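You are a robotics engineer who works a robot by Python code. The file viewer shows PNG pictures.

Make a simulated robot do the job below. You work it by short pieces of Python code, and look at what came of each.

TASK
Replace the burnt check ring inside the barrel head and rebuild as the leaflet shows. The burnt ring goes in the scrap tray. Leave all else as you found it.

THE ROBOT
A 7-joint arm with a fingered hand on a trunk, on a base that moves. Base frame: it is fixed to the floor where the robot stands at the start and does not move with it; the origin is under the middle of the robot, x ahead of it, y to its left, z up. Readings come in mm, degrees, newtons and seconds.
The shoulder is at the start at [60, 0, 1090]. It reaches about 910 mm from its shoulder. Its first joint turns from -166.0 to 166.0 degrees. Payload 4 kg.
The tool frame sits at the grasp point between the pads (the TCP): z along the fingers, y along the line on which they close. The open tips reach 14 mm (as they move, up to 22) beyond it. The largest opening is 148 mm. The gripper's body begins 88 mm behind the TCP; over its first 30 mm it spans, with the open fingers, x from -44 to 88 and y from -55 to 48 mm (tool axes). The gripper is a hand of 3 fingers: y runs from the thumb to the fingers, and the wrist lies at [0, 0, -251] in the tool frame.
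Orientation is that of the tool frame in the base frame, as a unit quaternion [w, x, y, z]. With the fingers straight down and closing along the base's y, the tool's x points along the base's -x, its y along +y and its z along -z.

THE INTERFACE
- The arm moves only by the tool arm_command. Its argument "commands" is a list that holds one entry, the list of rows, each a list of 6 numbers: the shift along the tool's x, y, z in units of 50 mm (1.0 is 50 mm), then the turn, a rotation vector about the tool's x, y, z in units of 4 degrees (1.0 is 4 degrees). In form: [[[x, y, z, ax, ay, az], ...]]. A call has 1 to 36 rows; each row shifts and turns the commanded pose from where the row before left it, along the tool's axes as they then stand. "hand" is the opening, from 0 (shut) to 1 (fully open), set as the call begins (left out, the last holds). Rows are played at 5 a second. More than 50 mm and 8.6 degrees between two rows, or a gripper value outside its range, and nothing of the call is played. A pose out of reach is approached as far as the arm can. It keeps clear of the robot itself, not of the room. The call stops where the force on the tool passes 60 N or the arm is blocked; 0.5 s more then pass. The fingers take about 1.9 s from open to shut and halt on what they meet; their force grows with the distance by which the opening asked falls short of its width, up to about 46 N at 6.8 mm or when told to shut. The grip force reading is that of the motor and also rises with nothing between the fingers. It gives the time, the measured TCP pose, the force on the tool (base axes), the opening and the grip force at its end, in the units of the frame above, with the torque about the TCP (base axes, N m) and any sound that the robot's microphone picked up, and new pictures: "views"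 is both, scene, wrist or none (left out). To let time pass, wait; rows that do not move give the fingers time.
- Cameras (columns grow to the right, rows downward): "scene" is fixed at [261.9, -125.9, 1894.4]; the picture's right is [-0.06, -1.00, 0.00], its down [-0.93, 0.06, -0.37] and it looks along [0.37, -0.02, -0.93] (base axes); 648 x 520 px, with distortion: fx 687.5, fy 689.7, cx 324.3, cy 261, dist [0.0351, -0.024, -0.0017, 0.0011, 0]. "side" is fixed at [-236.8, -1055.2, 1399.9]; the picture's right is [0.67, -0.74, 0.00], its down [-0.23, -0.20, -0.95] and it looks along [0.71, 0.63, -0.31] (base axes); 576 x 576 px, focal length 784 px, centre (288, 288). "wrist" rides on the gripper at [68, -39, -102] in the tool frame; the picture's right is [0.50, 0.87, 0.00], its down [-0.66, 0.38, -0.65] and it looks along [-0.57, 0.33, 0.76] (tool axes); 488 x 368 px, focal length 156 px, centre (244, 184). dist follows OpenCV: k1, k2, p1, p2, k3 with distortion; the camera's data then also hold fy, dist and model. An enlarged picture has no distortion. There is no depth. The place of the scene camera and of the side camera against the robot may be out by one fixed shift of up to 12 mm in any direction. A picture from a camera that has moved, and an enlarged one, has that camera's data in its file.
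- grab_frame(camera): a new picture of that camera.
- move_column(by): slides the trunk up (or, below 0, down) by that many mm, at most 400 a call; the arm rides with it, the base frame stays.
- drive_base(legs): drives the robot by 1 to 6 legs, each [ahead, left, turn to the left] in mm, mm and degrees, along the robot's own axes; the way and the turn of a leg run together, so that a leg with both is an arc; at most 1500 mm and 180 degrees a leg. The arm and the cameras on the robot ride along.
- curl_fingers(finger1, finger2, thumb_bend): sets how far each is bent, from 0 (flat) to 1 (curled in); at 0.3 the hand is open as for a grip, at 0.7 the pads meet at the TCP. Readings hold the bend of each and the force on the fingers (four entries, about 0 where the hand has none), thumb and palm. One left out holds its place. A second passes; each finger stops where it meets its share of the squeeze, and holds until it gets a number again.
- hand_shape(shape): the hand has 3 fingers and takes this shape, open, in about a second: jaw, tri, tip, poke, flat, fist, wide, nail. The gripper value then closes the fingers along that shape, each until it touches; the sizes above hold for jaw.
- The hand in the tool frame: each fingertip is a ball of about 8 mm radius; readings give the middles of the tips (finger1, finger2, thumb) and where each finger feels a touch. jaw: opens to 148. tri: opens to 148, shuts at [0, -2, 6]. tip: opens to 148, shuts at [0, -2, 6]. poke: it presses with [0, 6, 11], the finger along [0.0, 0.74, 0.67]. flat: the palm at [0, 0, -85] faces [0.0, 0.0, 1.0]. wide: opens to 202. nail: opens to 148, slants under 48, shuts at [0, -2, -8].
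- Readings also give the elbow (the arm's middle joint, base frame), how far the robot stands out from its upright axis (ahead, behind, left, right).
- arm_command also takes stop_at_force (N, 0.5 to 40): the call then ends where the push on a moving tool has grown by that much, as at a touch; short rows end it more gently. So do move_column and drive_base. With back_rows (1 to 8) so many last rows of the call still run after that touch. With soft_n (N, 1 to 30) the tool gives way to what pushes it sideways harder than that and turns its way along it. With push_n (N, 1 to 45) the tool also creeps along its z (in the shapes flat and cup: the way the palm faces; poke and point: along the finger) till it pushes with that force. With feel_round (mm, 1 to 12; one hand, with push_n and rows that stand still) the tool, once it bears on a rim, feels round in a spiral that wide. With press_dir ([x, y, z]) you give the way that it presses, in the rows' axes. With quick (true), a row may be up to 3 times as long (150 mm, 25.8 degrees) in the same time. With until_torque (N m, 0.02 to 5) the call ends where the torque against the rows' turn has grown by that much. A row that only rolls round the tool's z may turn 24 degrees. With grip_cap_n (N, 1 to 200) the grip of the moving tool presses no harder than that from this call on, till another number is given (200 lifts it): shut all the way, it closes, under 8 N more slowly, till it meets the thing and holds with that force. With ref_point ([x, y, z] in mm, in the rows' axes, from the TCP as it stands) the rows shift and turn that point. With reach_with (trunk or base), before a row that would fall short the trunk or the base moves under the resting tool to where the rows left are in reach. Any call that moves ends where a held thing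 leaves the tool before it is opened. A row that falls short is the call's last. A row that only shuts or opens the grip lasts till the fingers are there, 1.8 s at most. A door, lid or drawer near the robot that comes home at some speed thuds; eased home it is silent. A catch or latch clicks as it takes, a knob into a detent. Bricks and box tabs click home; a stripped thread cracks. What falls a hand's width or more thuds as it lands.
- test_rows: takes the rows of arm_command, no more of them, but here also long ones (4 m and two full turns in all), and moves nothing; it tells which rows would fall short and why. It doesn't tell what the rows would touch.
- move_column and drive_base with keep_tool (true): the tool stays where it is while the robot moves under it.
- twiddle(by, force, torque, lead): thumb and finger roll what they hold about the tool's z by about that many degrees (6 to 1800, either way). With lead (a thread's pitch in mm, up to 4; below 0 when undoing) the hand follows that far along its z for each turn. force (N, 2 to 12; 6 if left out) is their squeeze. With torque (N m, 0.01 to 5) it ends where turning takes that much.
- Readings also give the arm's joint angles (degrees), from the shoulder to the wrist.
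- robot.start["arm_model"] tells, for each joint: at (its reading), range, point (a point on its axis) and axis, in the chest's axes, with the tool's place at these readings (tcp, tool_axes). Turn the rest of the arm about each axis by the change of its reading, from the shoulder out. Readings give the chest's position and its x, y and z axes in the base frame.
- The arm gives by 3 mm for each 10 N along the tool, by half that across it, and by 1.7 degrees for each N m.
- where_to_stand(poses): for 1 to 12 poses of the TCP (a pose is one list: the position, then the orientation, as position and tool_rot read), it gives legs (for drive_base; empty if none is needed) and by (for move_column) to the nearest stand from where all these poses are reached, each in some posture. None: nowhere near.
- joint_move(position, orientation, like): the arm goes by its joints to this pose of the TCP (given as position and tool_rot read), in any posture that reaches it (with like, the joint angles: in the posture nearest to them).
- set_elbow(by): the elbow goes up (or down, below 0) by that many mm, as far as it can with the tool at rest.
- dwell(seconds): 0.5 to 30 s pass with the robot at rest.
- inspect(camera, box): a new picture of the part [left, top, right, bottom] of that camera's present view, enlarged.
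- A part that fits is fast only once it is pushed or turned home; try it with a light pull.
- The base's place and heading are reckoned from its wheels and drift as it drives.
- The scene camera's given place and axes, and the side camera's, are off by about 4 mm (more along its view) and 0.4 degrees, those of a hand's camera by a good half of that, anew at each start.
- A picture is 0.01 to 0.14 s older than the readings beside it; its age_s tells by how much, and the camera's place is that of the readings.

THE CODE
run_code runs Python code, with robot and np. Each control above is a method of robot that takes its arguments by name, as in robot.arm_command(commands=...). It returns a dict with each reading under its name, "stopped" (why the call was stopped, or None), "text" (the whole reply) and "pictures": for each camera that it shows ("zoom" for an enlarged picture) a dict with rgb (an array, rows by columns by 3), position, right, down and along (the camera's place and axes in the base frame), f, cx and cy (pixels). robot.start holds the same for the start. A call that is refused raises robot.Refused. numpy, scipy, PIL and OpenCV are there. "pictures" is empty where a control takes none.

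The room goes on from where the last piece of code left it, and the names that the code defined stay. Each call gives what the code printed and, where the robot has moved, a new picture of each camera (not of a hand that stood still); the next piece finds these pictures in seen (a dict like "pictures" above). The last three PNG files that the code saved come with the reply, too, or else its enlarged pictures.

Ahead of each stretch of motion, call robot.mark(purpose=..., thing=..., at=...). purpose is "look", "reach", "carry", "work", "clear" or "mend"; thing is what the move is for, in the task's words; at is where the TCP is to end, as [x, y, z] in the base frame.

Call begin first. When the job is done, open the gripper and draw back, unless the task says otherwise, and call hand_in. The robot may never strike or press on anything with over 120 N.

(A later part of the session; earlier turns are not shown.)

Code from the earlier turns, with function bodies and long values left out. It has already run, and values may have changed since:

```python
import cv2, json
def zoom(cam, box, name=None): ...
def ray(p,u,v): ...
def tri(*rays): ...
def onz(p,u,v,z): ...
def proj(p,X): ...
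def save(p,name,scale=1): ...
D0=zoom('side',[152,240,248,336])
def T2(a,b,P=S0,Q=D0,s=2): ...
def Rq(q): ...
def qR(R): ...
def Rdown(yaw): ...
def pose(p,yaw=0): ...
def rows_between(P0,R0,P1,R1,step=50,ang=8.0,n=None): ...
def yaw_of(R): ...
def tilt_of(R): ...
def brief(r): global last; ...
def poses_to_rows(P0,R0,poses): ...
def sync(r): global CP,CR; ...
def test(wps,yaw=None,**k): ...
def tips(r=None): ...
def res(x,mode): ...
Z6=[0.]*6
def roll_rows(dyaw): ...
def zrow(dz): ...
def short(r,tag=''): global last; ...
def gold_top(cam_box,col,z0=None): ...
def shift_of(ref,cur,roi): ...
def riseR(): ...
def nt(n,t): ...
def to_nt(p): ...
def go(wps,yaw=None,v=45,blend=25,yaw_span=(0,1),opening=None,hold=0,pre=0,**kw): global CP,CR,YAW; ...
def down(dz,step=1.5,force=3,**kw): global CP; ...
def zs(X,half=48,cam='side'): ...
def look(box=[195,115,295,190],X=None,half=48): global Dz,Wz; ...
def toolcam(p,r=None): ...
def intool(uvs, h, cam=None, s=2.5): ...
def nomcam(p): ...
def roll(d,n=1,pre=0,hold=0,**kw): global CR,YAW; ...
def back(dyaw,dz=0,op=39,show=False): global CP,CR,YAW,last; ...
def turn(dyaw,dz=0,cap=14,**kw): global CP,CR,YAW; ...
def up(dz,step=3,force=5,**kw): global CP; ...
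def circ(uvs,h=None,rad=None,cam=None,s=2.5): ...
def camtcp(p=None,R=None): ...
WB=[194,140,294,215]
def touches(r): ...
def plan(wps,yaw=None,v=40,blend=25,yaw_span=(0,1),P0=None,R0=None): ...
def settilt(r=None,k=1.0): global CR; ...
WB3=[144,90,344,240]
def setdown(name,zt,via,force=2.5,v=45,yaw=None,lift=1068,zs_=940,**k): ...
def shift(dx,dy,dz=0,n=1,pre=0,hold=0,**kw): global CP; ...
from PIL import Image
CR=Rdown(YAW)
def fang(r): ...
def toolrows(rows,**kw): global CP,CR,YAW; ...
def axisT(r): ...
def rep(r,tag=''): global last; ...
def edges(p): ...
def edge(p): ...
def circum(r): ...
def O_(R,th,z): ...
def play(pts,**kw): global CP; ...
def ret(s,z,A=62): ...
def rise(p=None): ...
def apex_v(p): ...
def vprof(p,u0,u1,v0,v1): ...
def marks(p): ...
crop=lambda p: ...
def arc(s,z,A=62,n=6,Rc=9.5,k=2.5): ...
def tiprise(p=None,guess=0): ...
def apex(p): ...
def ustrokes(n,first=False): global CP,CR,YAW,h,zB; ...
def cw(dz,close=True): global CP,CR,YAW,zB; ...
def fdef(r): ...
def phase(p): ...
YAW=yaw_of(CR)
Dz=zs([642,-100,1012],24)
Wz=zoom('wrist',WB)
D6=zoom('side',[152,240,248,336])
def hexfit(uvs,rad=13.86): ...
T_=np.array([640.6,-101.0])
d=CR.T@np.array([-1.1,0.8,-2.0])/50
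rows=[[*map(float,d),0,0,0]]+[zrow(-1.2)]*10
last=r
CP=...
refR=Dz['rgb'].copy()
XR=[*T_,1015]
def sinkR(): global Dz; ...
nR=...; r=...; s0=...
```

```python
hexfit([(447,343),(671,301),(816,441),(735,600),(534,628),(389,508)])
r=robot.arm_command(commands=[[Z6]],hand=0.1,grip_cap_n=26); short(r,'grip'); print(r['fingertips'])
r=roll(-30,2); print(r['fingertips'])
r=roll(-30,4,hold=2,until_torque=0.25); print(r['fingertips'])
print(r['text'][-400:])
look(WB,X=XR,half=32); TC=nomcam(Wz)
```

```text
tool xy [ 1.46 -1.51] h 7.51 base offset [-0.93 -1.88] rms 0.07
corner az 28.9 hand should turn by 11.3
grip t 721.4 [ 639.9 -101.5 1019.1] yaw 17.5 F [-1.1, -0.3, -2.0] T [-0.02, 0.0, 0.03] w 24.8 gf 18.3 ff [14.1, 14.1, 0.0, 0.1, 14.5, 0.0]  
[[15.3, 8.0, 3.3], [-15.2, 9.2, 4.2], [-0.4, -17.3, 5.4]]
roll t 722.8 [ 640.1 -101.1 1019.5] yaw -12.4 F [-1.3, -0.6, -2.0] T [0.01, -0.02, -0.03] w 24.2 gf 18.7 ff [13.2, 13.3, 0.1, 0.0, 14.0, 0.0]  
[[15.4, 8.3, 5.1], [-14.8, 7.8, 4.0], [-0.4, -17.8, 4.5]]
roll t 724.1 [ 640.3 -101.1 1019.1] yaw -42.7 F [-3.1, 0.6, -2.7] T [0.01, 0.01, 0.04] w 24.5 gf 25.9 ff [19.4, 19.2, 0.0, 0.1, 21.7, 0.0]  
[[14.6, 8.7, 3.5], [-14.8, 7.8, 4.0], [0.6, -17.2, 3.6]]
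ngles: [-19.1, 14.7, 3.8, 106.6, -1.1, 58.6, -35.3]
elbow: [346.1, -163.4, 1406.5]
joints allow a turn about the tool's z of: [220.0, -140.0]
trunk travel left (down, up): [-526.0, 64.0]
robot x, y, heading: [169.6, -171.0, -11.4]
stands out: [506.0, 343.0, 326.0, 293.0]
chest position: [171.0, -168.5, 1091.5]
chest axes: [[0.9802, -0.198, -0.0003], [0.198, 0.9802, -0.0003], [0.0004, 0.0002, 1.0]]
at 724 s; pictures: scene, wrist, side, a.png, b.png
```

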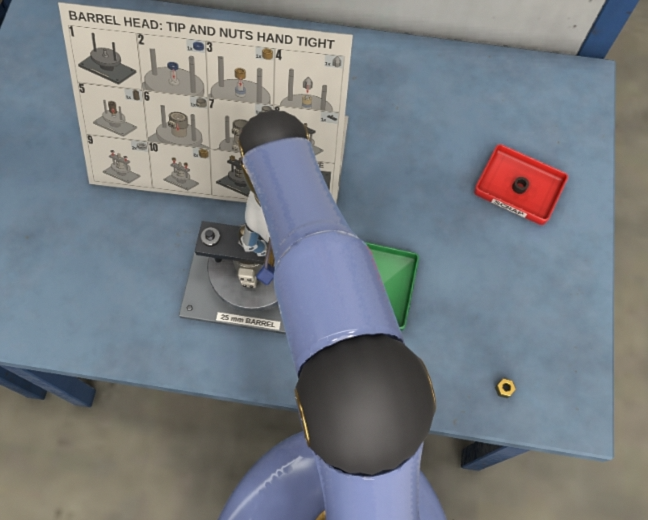

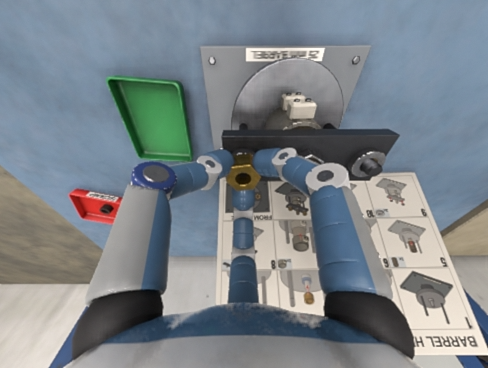

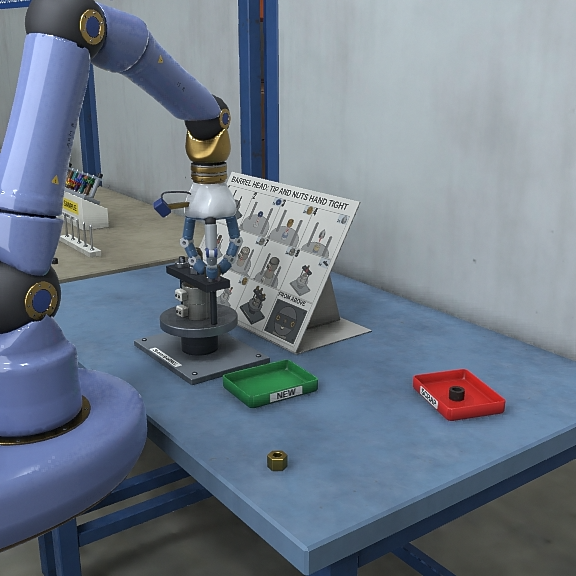

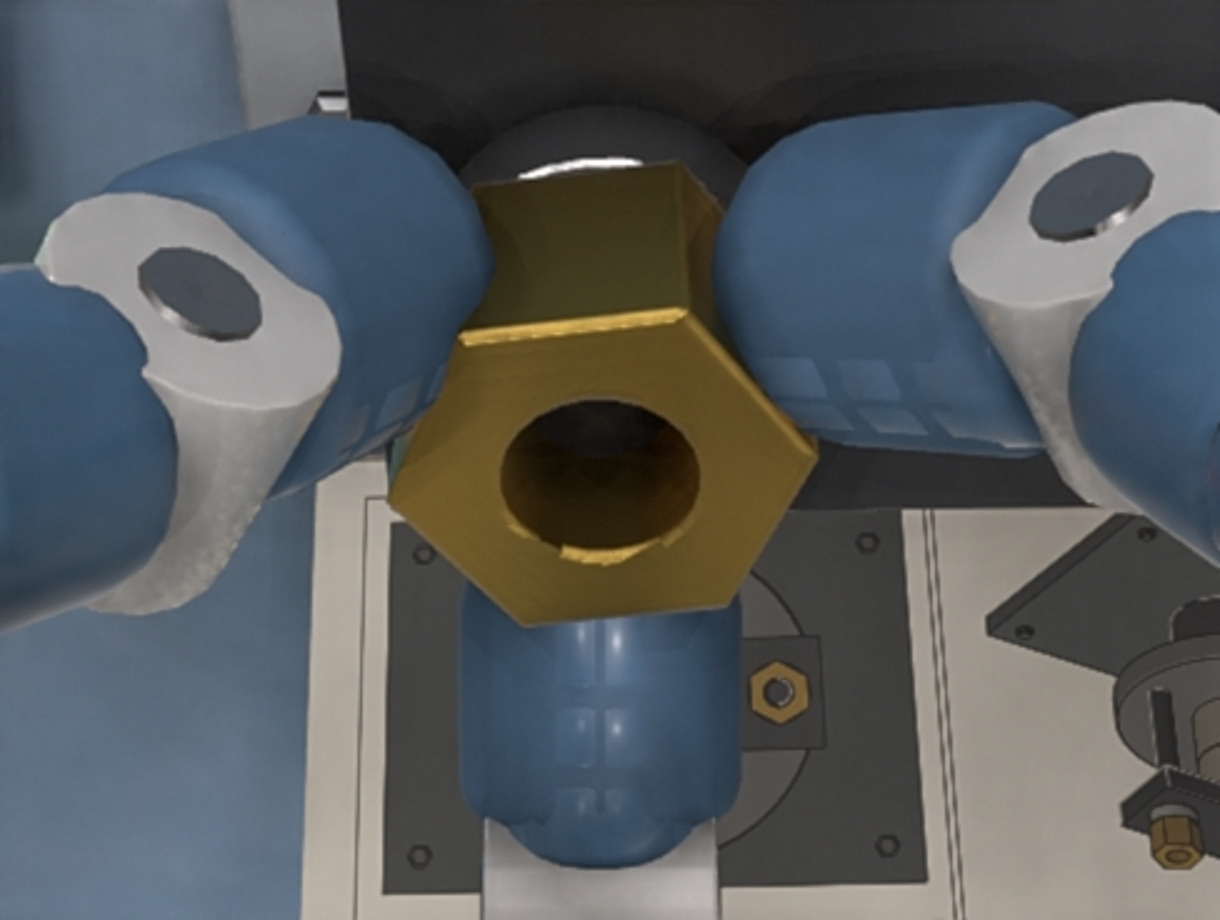

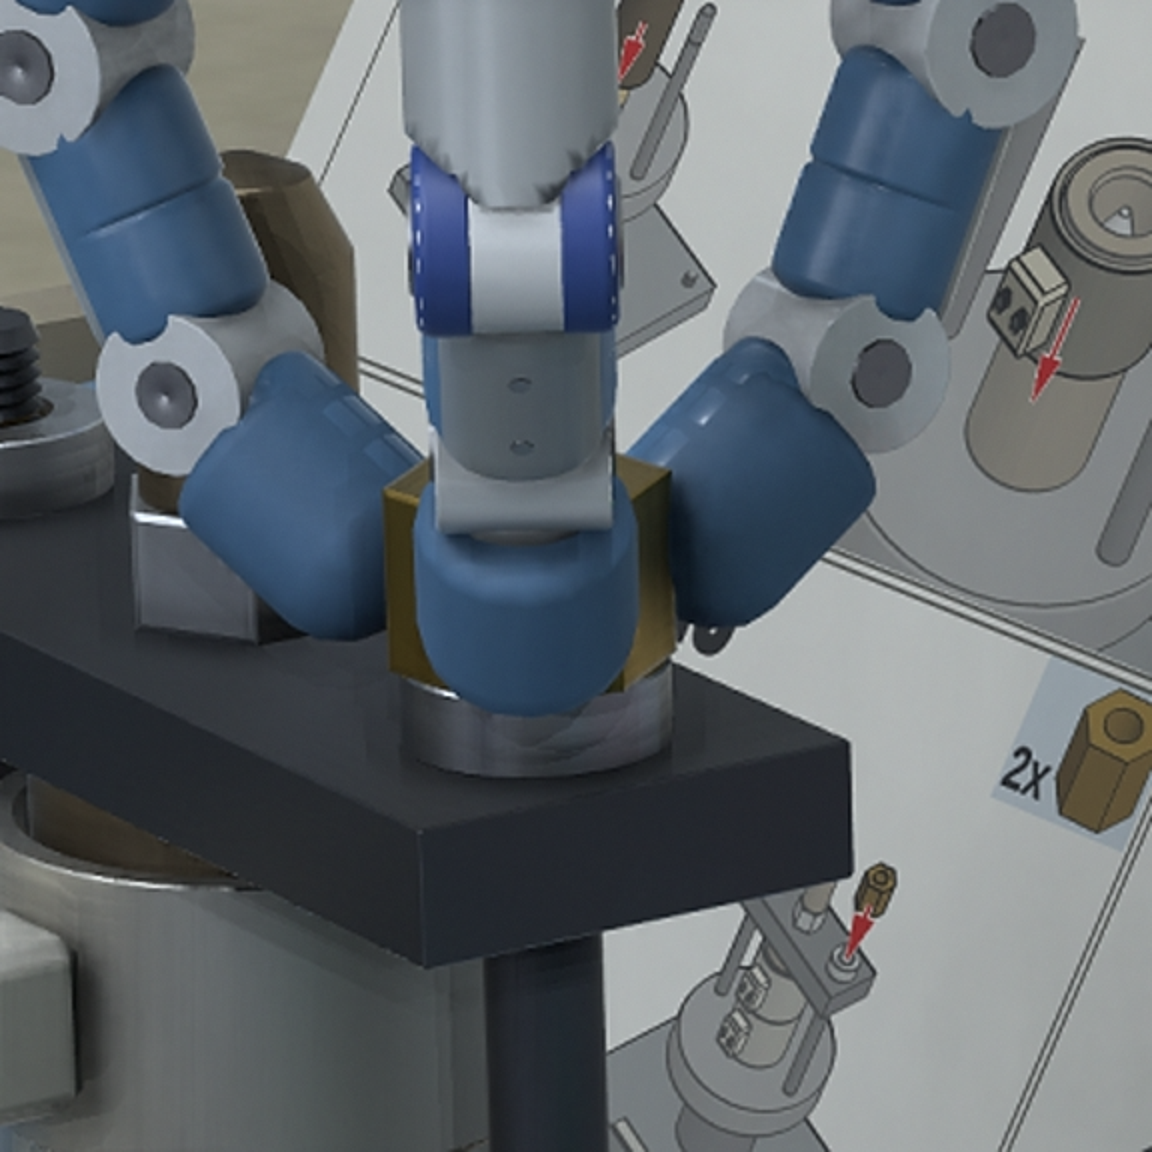

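```python
r=back(60,0.5,op=39); sinkR()
r=robot.arm_command(commands=[[Z6,Z6]],hand=0.05,grip_cap_n=30); short(r,'grip'); print(r['fingertips'])
r=roll(-48,12,until_torque=0.2); print(r['fingertips'],YAW)
look(WB,X=XR,half=32); TC=nomcam(Wz)
```

```text
nut dx 0.19 sink 5.27 (0.87)
grip t 728.9 [ 638.8 -100.4 1020.7] yaw 17.4 F [-1.6, 0.5, -2.5] T [0.02, 0.02, 0.0] w 20.6 gf 20.6 ff [19.7, 18.2, 0.0, 0.0, 18.0, 0.0]  
[[15.5, 8.0, 5.8], [-13.9, 7.8, 5.0], [-0.4, -17.0, 5.1]]
roll t 731.8 [ 639.2 -100.3 1020.3] yaw -30.5 F [-1.6, -1.3, 1.0] T [0.03, -0.01, 0.05] w 21.6 gf 27.1 ff [19.7, 17.5, 0.0, 0.0, 20.2, 0.1]  
[[15.5, 8.0, 5.8], [-13.9, 7.8, 5.0], [-0.4, -17.0, 5.1]] -30.4
at 732 s; pictures: scene, wrist, side, a.png, b.png
```

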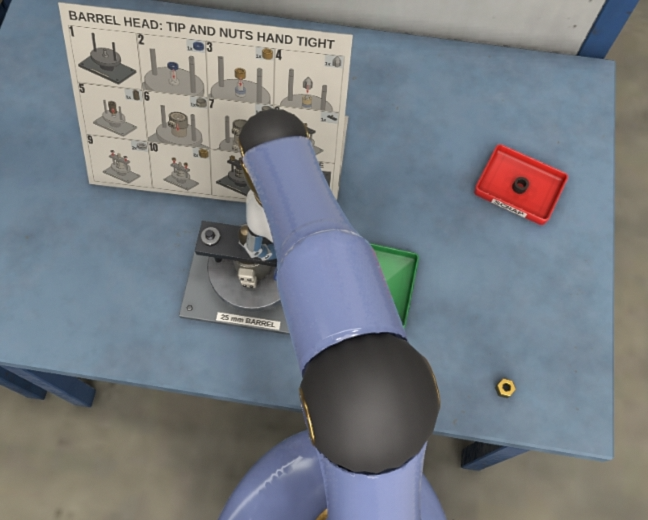

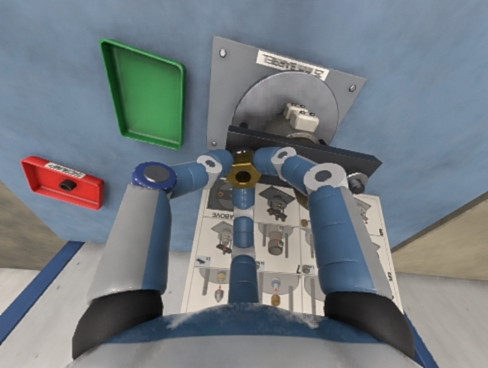

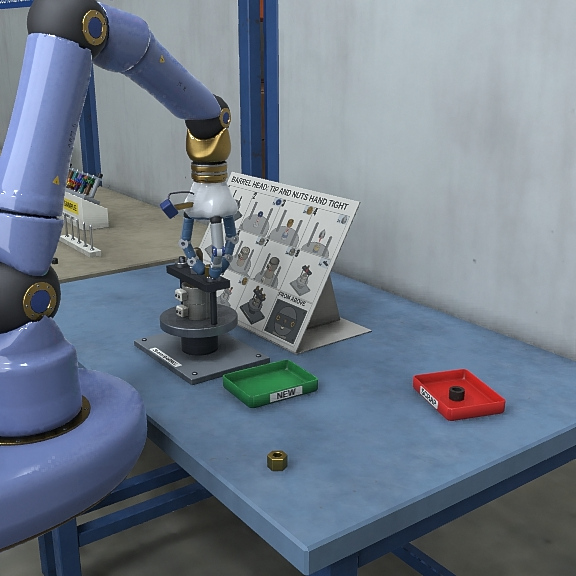

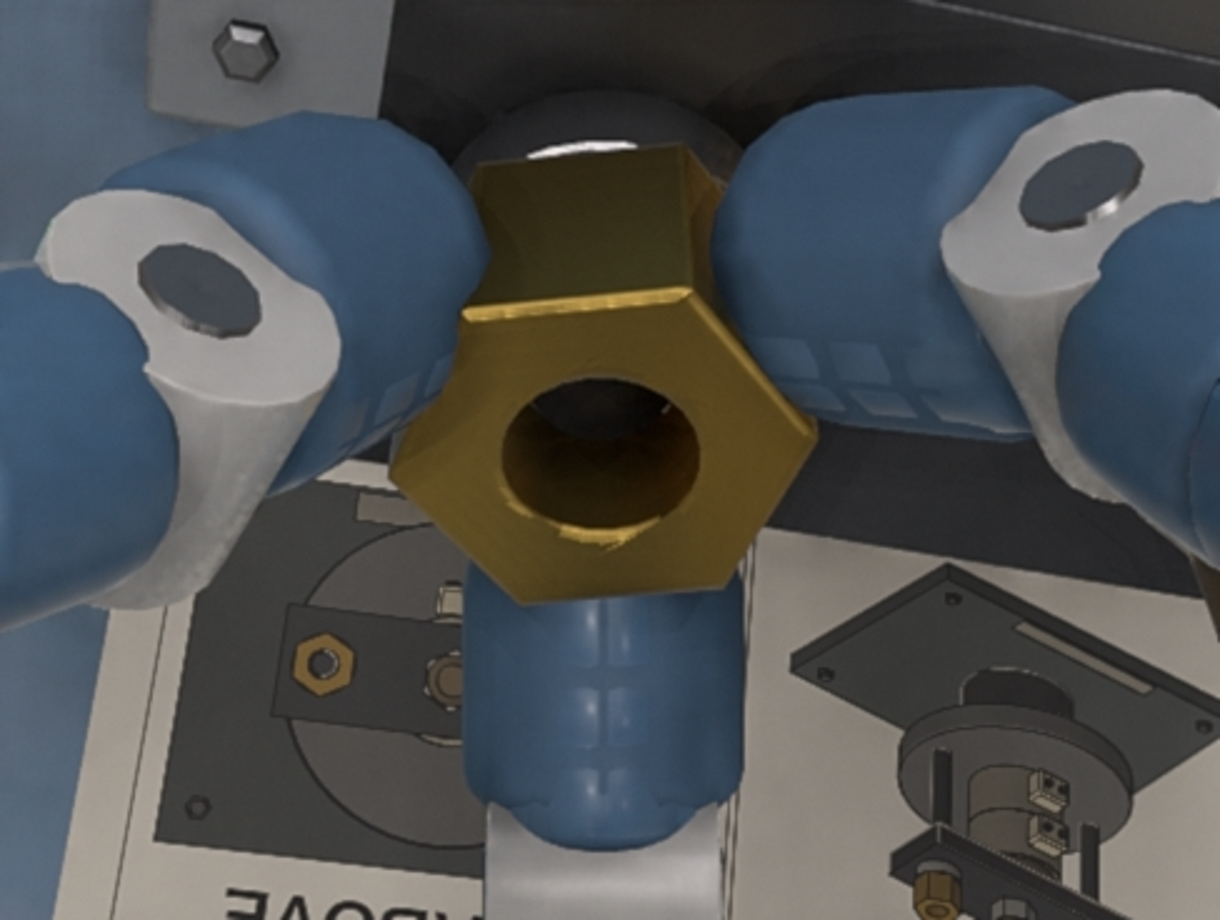

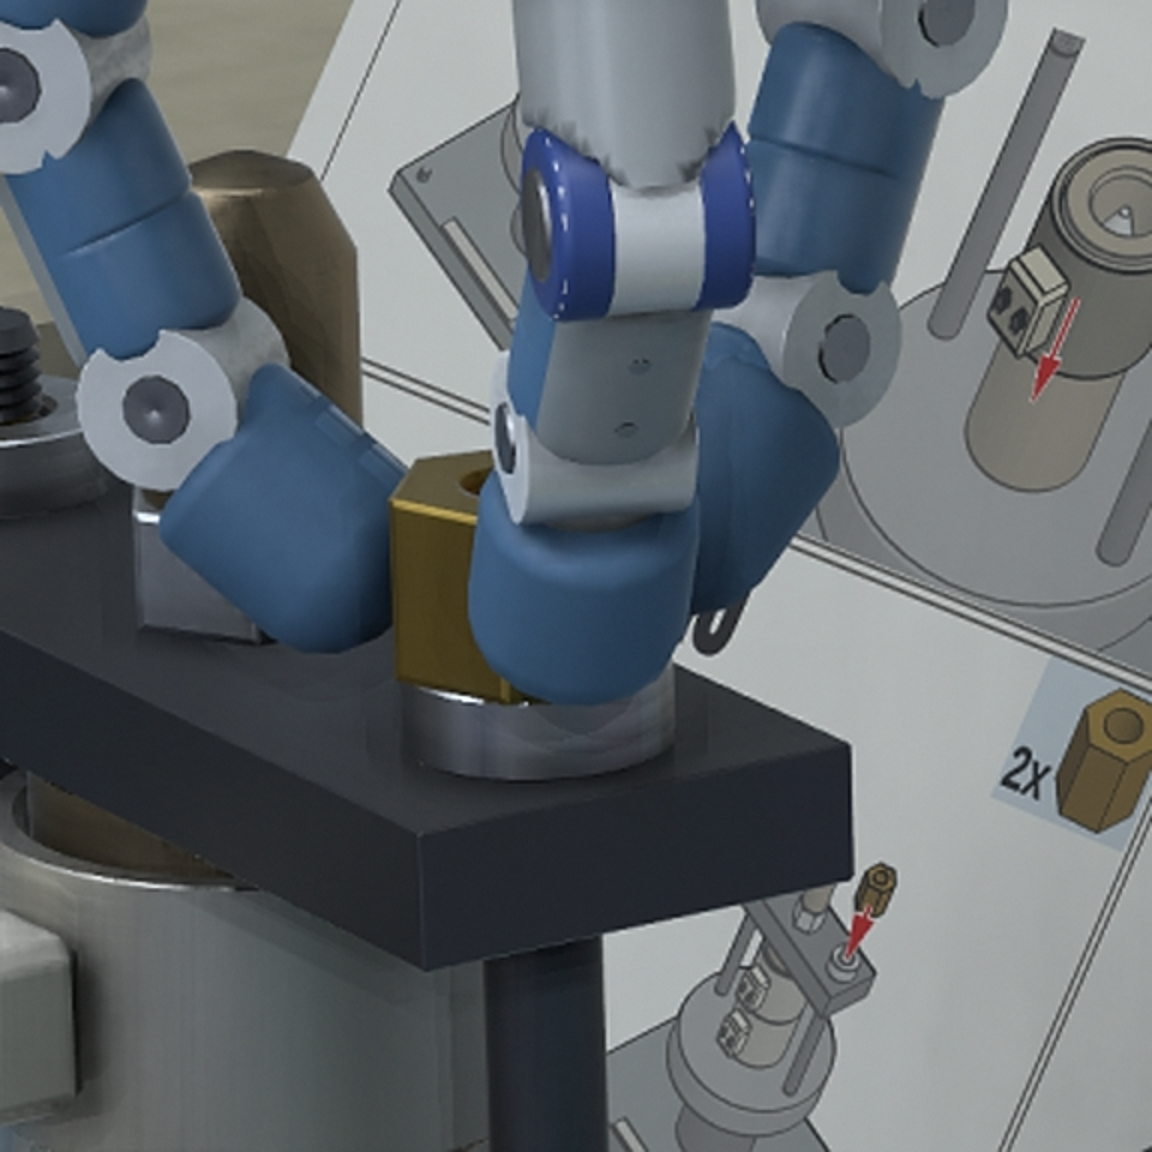

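```python
D7=zoom('side',[152,240,248,336])
Image.fromarray(np.hstack([D0['rgb'],D7['rgb']])).resize((1728,864),Image.BICUBIC).save('c.png')
def shift2(ref,cur,roi):
    x0,y0,x1,y1=roi
    a=cv2.cvtColor(ref,cv2.COLOR_RGB2GRAY).astype(np.float32); b=cv2.cvtColor(cur,cv2.COLOR_RGB2GRAY).astype(np.float32)
    t=a[y0:y1,x0:x1]; m=cv2.matchTemplate(b[y0-8:y1+8,x0-8:x1+8],t,cv2.TM_CCOEFF_NORMED); _,mx,_,(x,y)=cv2.minMaxLoc(m)
    sub=lambda p,q,r_:0.5*(p-r_)/(p-2*q+r_)
    dx=sub(*m[y,x-1:x+2]) if 0<x<16 else 0; dy=sub(*m[y-1:y+2,x]) if 0<y<16 else 0
    return np.round([(x+dx-8)/3.45,(y+dy-8)/3.3,mx],2)
ROI={'flangeL':(75,145,110,210),'flangeR':(435,230,480,300),'flangeFront':(300,262,350,325),'band1':(130,285,215,375),'band2':(135,385,215,470),'base':(40,440,110,540),'washL':(130,140,180,175),'nozzle':(235,35,300,80)}
for k,v in ROI.items(): print(k,'D6',shift2(D0['rgb'],D6['rgb'],v),'now',shift2(D0['rgb'],D7['rgb'],v))
```

```text
flangeL D6 [ 0.02 -0.08  0.99] now [ 0.38 -0.38  0.98]
flangeR D6 [0.51 2.42 0.52] now [ 0.32 -0.08  0.94]
flangeFront D6 [ 0.47 -0.27  0.92] now [ 0.41 -0.02  0.91]
band1 D6 [0.67 0.   0.96] now [0.63 0.02 0.92]
band2 D6 [ 1.52 -0.02  0.94] now [ 1.45 -0.02  0.9 ]
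base D6 [-0.01  0.02  0.99] now [0.   0.04 0.99]
washL D6 [-1.02  0.02  0.87] now [ 0.47 -0.02  0.9 ]
nozzle D6 [ 0.14 -0.16  0.95] now [ 0.2  -0.33  0.72]
at 732 s; pictures: c.png
```

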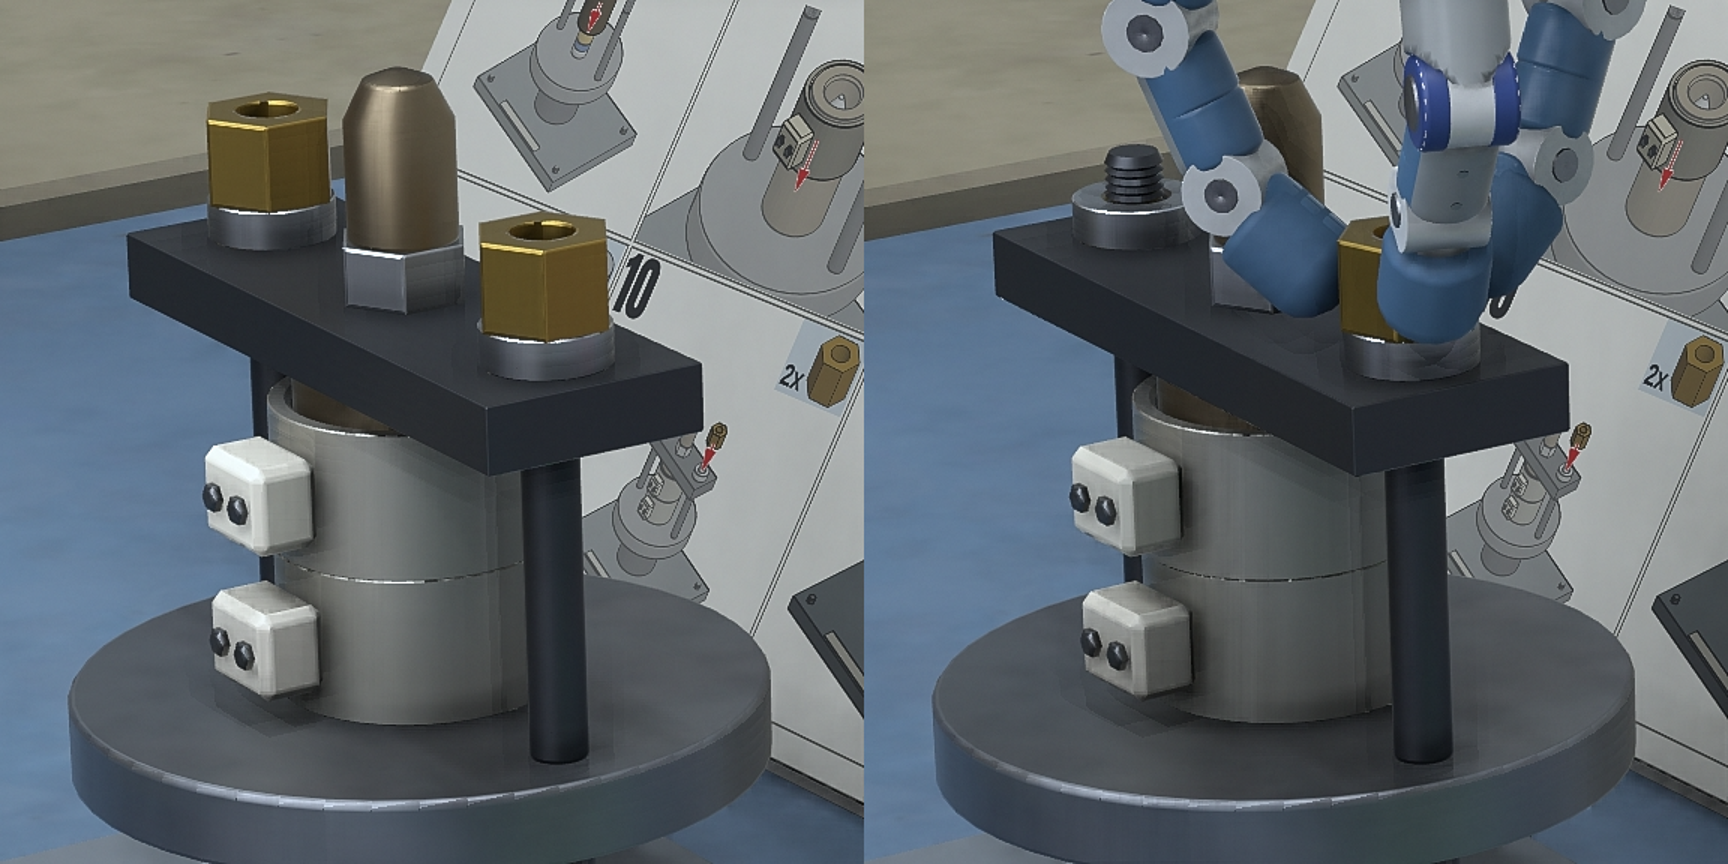

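```python
r=roll(-12.2,4,hold=3,until_torque=0.2); print(r['fingertips'],YAW)
print([l for l in r['text'].split('\n') if 'mean' in l or 'torque' in l])
look(WB,X=XR,half=32); TC=nomcam(Wz)
D7=zoom('side',[152,240,248,336])
for k,v in ROI.items(): print(k,shift2(D0['rgb'],D7['rgb'],v))
```

```text
roll t 733.6 [ 640.5 -101.  1019.5] yaw -42.8 F [-1.8, -0.5, 0.4] T [0.0, 0.0, 0.06] w 21.9 gf 30.2 ff [26.3, 24.3, 0.0, 0.0, 27.2, 0.0]  
[[15.1, 8.1, 5.0], [-13.9, 7.8, 5.0], [-0.4, -17.0, 5.1]] -42.599999999999994
['mean force: [-1.28, -0.65, 0.2]', 'torque: [0.0, 0.0, 0.06]']
flangeL [ 0.43 -0.61  0.97]
flangeR [ 0.28 -0.01  0.94]
flangeFront [ 0.35 -0.02  0.89]
band1 [0.63 0.02 0.92]
band2 [ 1.46 -0.02  0.91]
base [0.   0.04 0.99]
washL [-0.27 -0.29  0.91]
nozzle [ 0.26 -0.4   0.6 ]
at 734 s; pictures: scene, wrist, side, a.png, b.png
```

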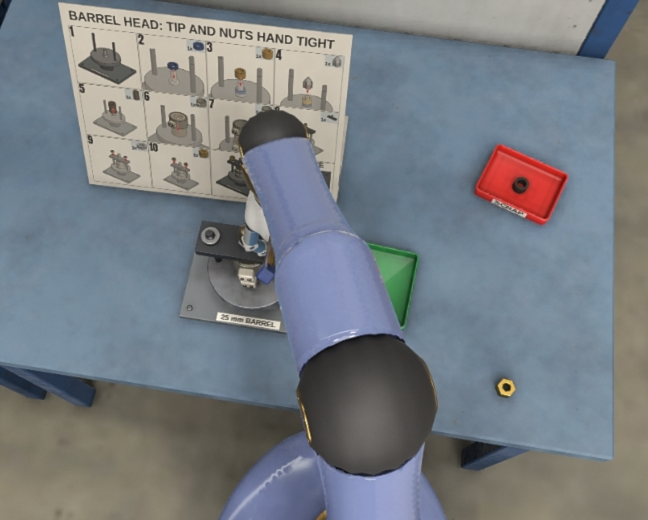

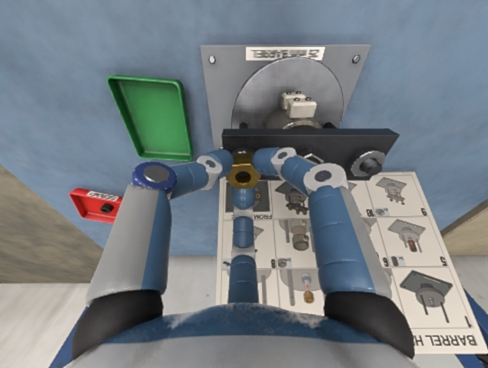

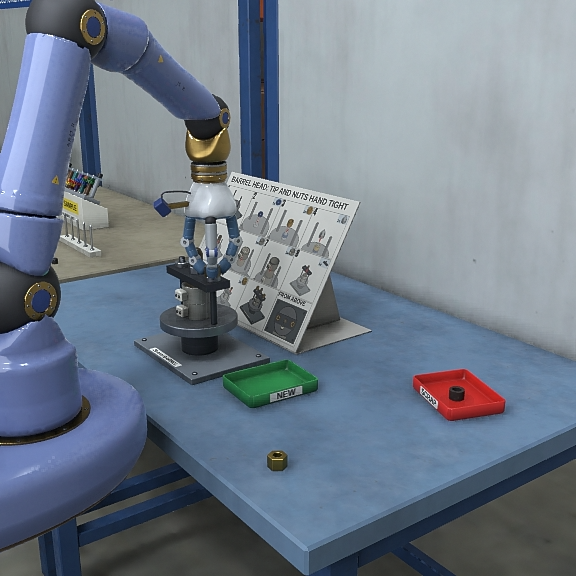

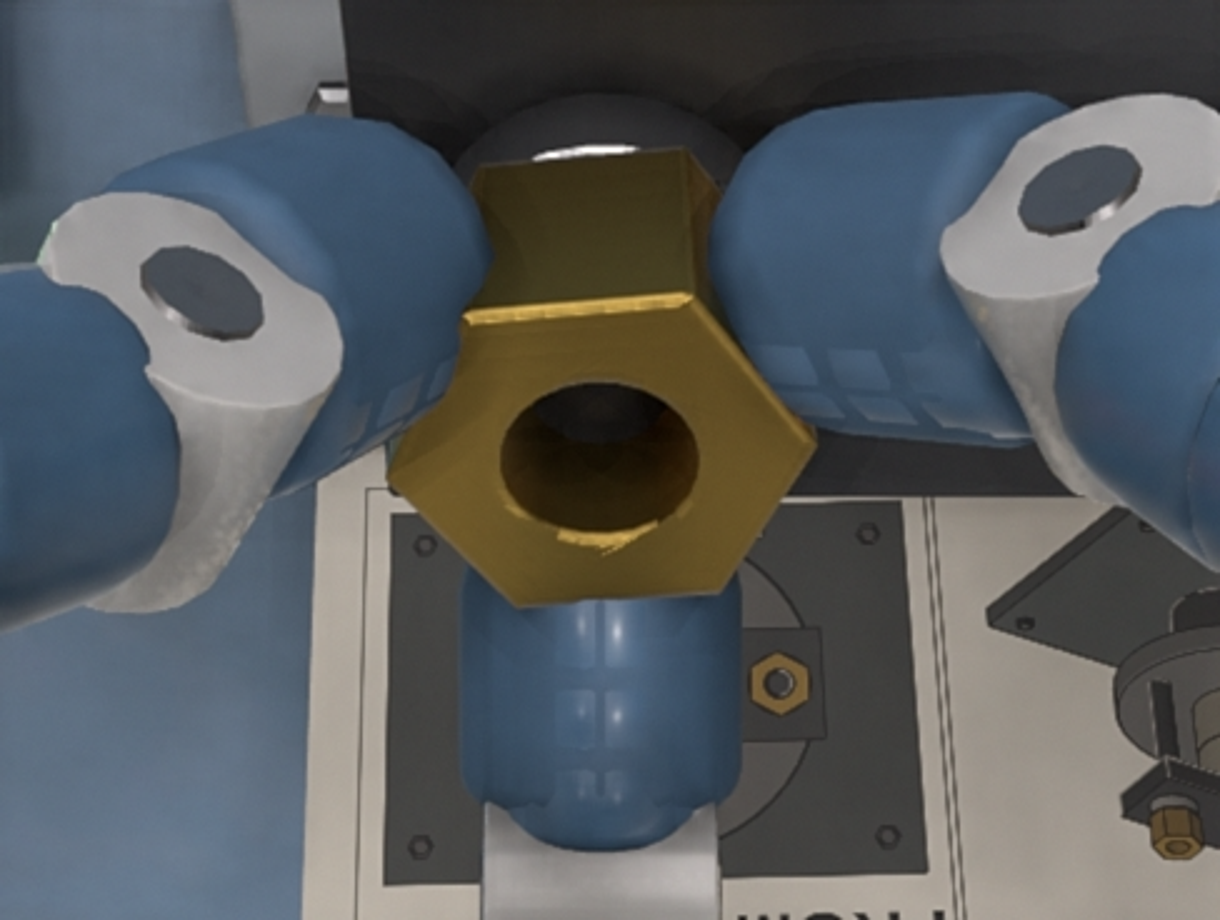

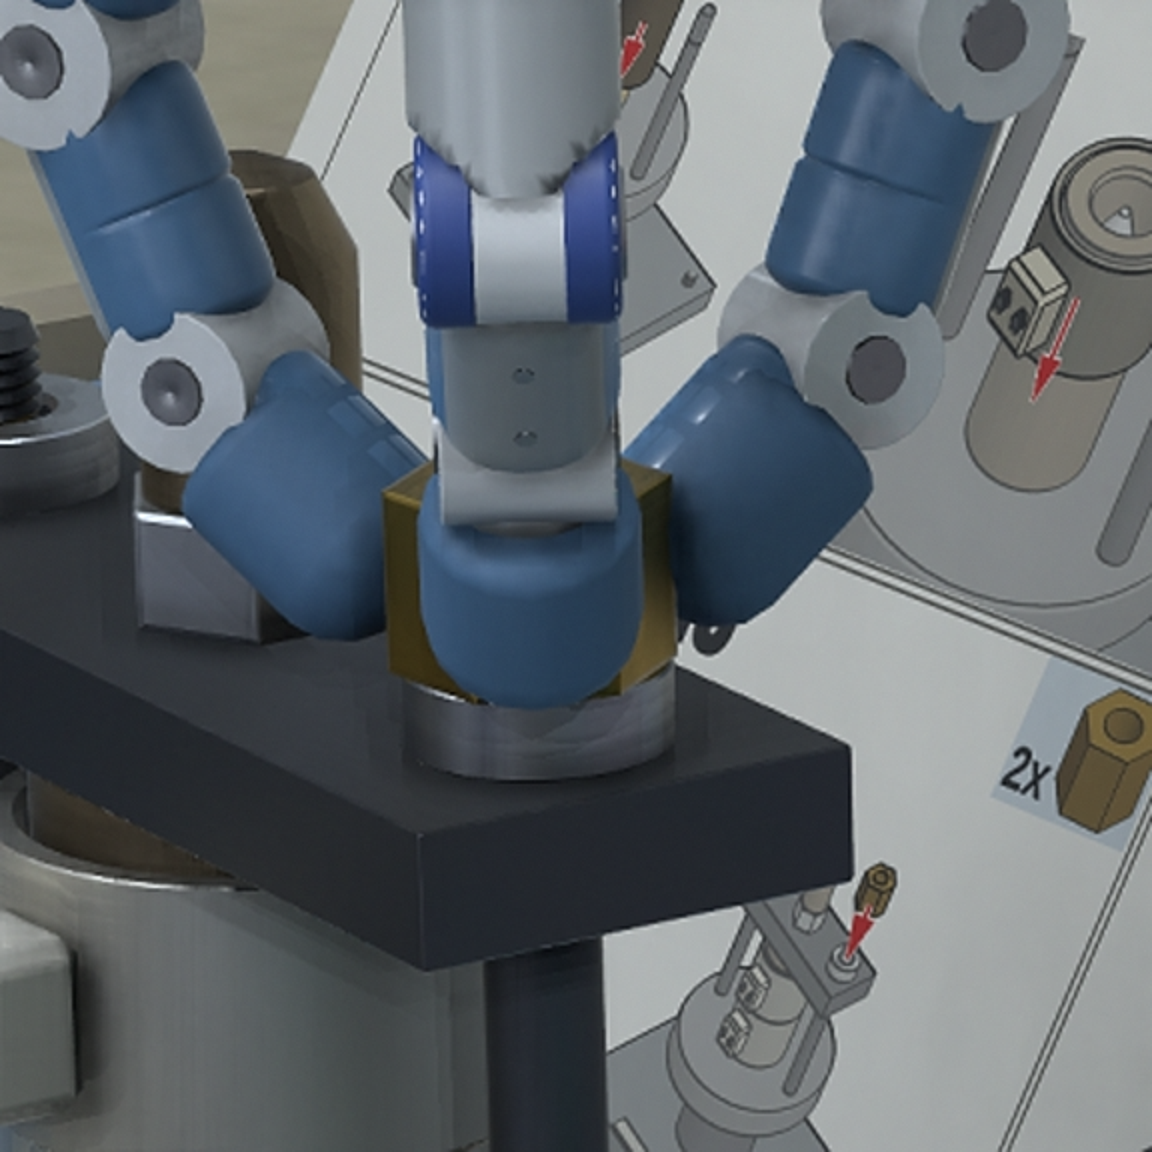

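```python
Sn=zoom('scene',[452,344,560,431]); save(Sn,'a.png',2)
print(Sn['rgb'].shape)
```

```text
(520, 648, 3)
at 734 s; pictures: a.png
```

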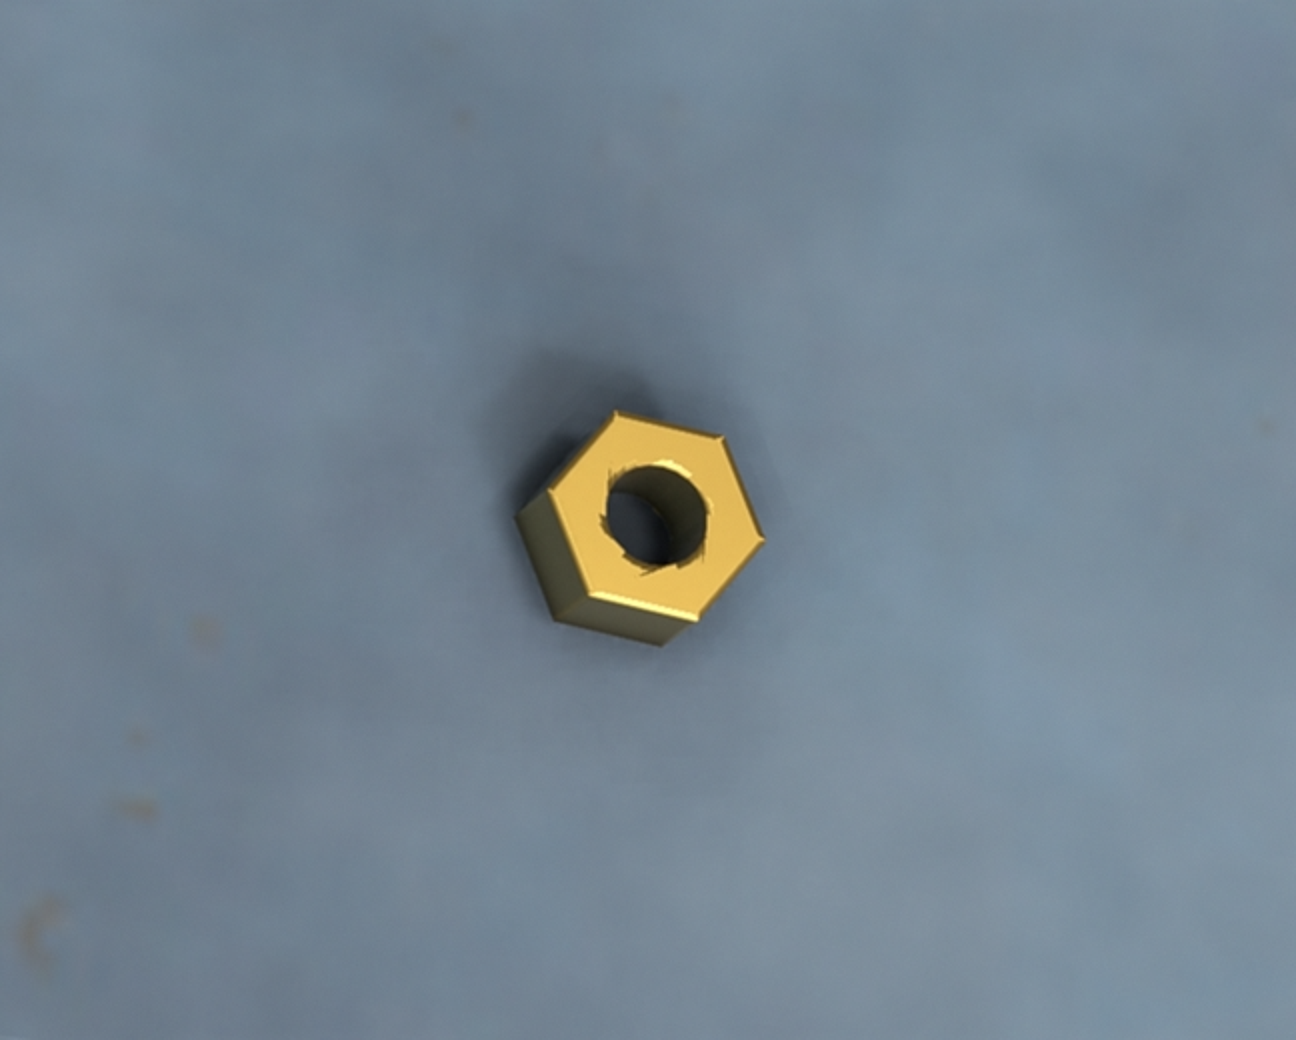

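```python
Q=np.array([onz(Sn,u/2,v/2,859) for u,v in [(615,410),(724,436),(766,540),(698,622),(589,595),(548,490)]]); c=Q.mean(0)
a=np.degrees(np.angle(np.exp(6j*np.arctan2(*(Q-c)[:,1::-1].T)).mean()))/6; print(c,a)
yw=-42.6+((a+42.6)+30)%60-30; print(yw); assert abs(yw+42.6)<12
robot.mark(purpose='clear',thing='right nut',at=[640,-100.5,1065])
r=robot.arm_command(commands=[[Z6]],hand=39/148); short(r,'open'); assert r['width']>33
B=np.array([455.3,-418.9])
robot.mark(purpose='reach',thing='left nut',at=[*B,858])
r=go([[*CP[:2],1072],[600,-190,1060],[*B,945],[*B,878]],yw,v=42,blend=25,yaw_span=(0.3,0.8),hold=1); last=r
look(WB3,X=[*B,850],half=40); TC=nomcam(Wz)
D8=zoom('side',[152,240,248,336]); Image.fromarray(np.hstack([D0['rgb'],D8['rgb']])).resize((1728,864),Image.BICUBIC).save('c.png')
for k,v in ROI.items(): print(k,shift2(D0['rgb'],D8['rgb'],v))
print('nutR hole',shift2(D0['rgb'],D8['rgb'],(335,143,390,166)))
```

```text
[ 449.01 -412.9   859.  ] 12.908966962085374
-47.091033037914634
open t 735.4 [ 640.8 -102.6 1021.9] yaw -42.8 F [0.2, -0.1, 0.2] T [0.0, -0.05, -0.01] w 40.9 gf 0.0 ff [0.0, 0.0, 0.1, 0.0, 0.0, 0.0]  
t 739.1 pos [ 455.4 -419.5  878. ] yaw -47.3 tilt [0.3  0.12] F [1.0, 0.5, 0.3] T [0.03, 0.05, 0.02] w 40.9 gf 0.1 ff [0.0, 0.0, 0.1, 0.0, 0.1, 0.0] stop None
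   > joints allow a turn about the tool's z of: [320.0, -140.0]
   meas-cmd [ 0.1 -0.6  0. ] joints [20.6, 19.6, -16.4, 133.2, 11.9, 28.3, -100.9]
flangeL [ 0.48 -0.97  0.96]
flangeR [0.41 0.17 0.93]
flangeFront [0.49 0.29 0.92]
band1 [0.68 0.01 0.96]
band2 [ 1.53 -0.01  0.94]
base [-0.01  0.02  0.99]
washL [ 0.21 -0.59  0.92]
nozzle [ 0.62 -0.29  0.94]
nutR hole [-0.7   0.06  0.59]
at 739 s; pictures: scene, wrist, side, a.png, b.png, c.png
```

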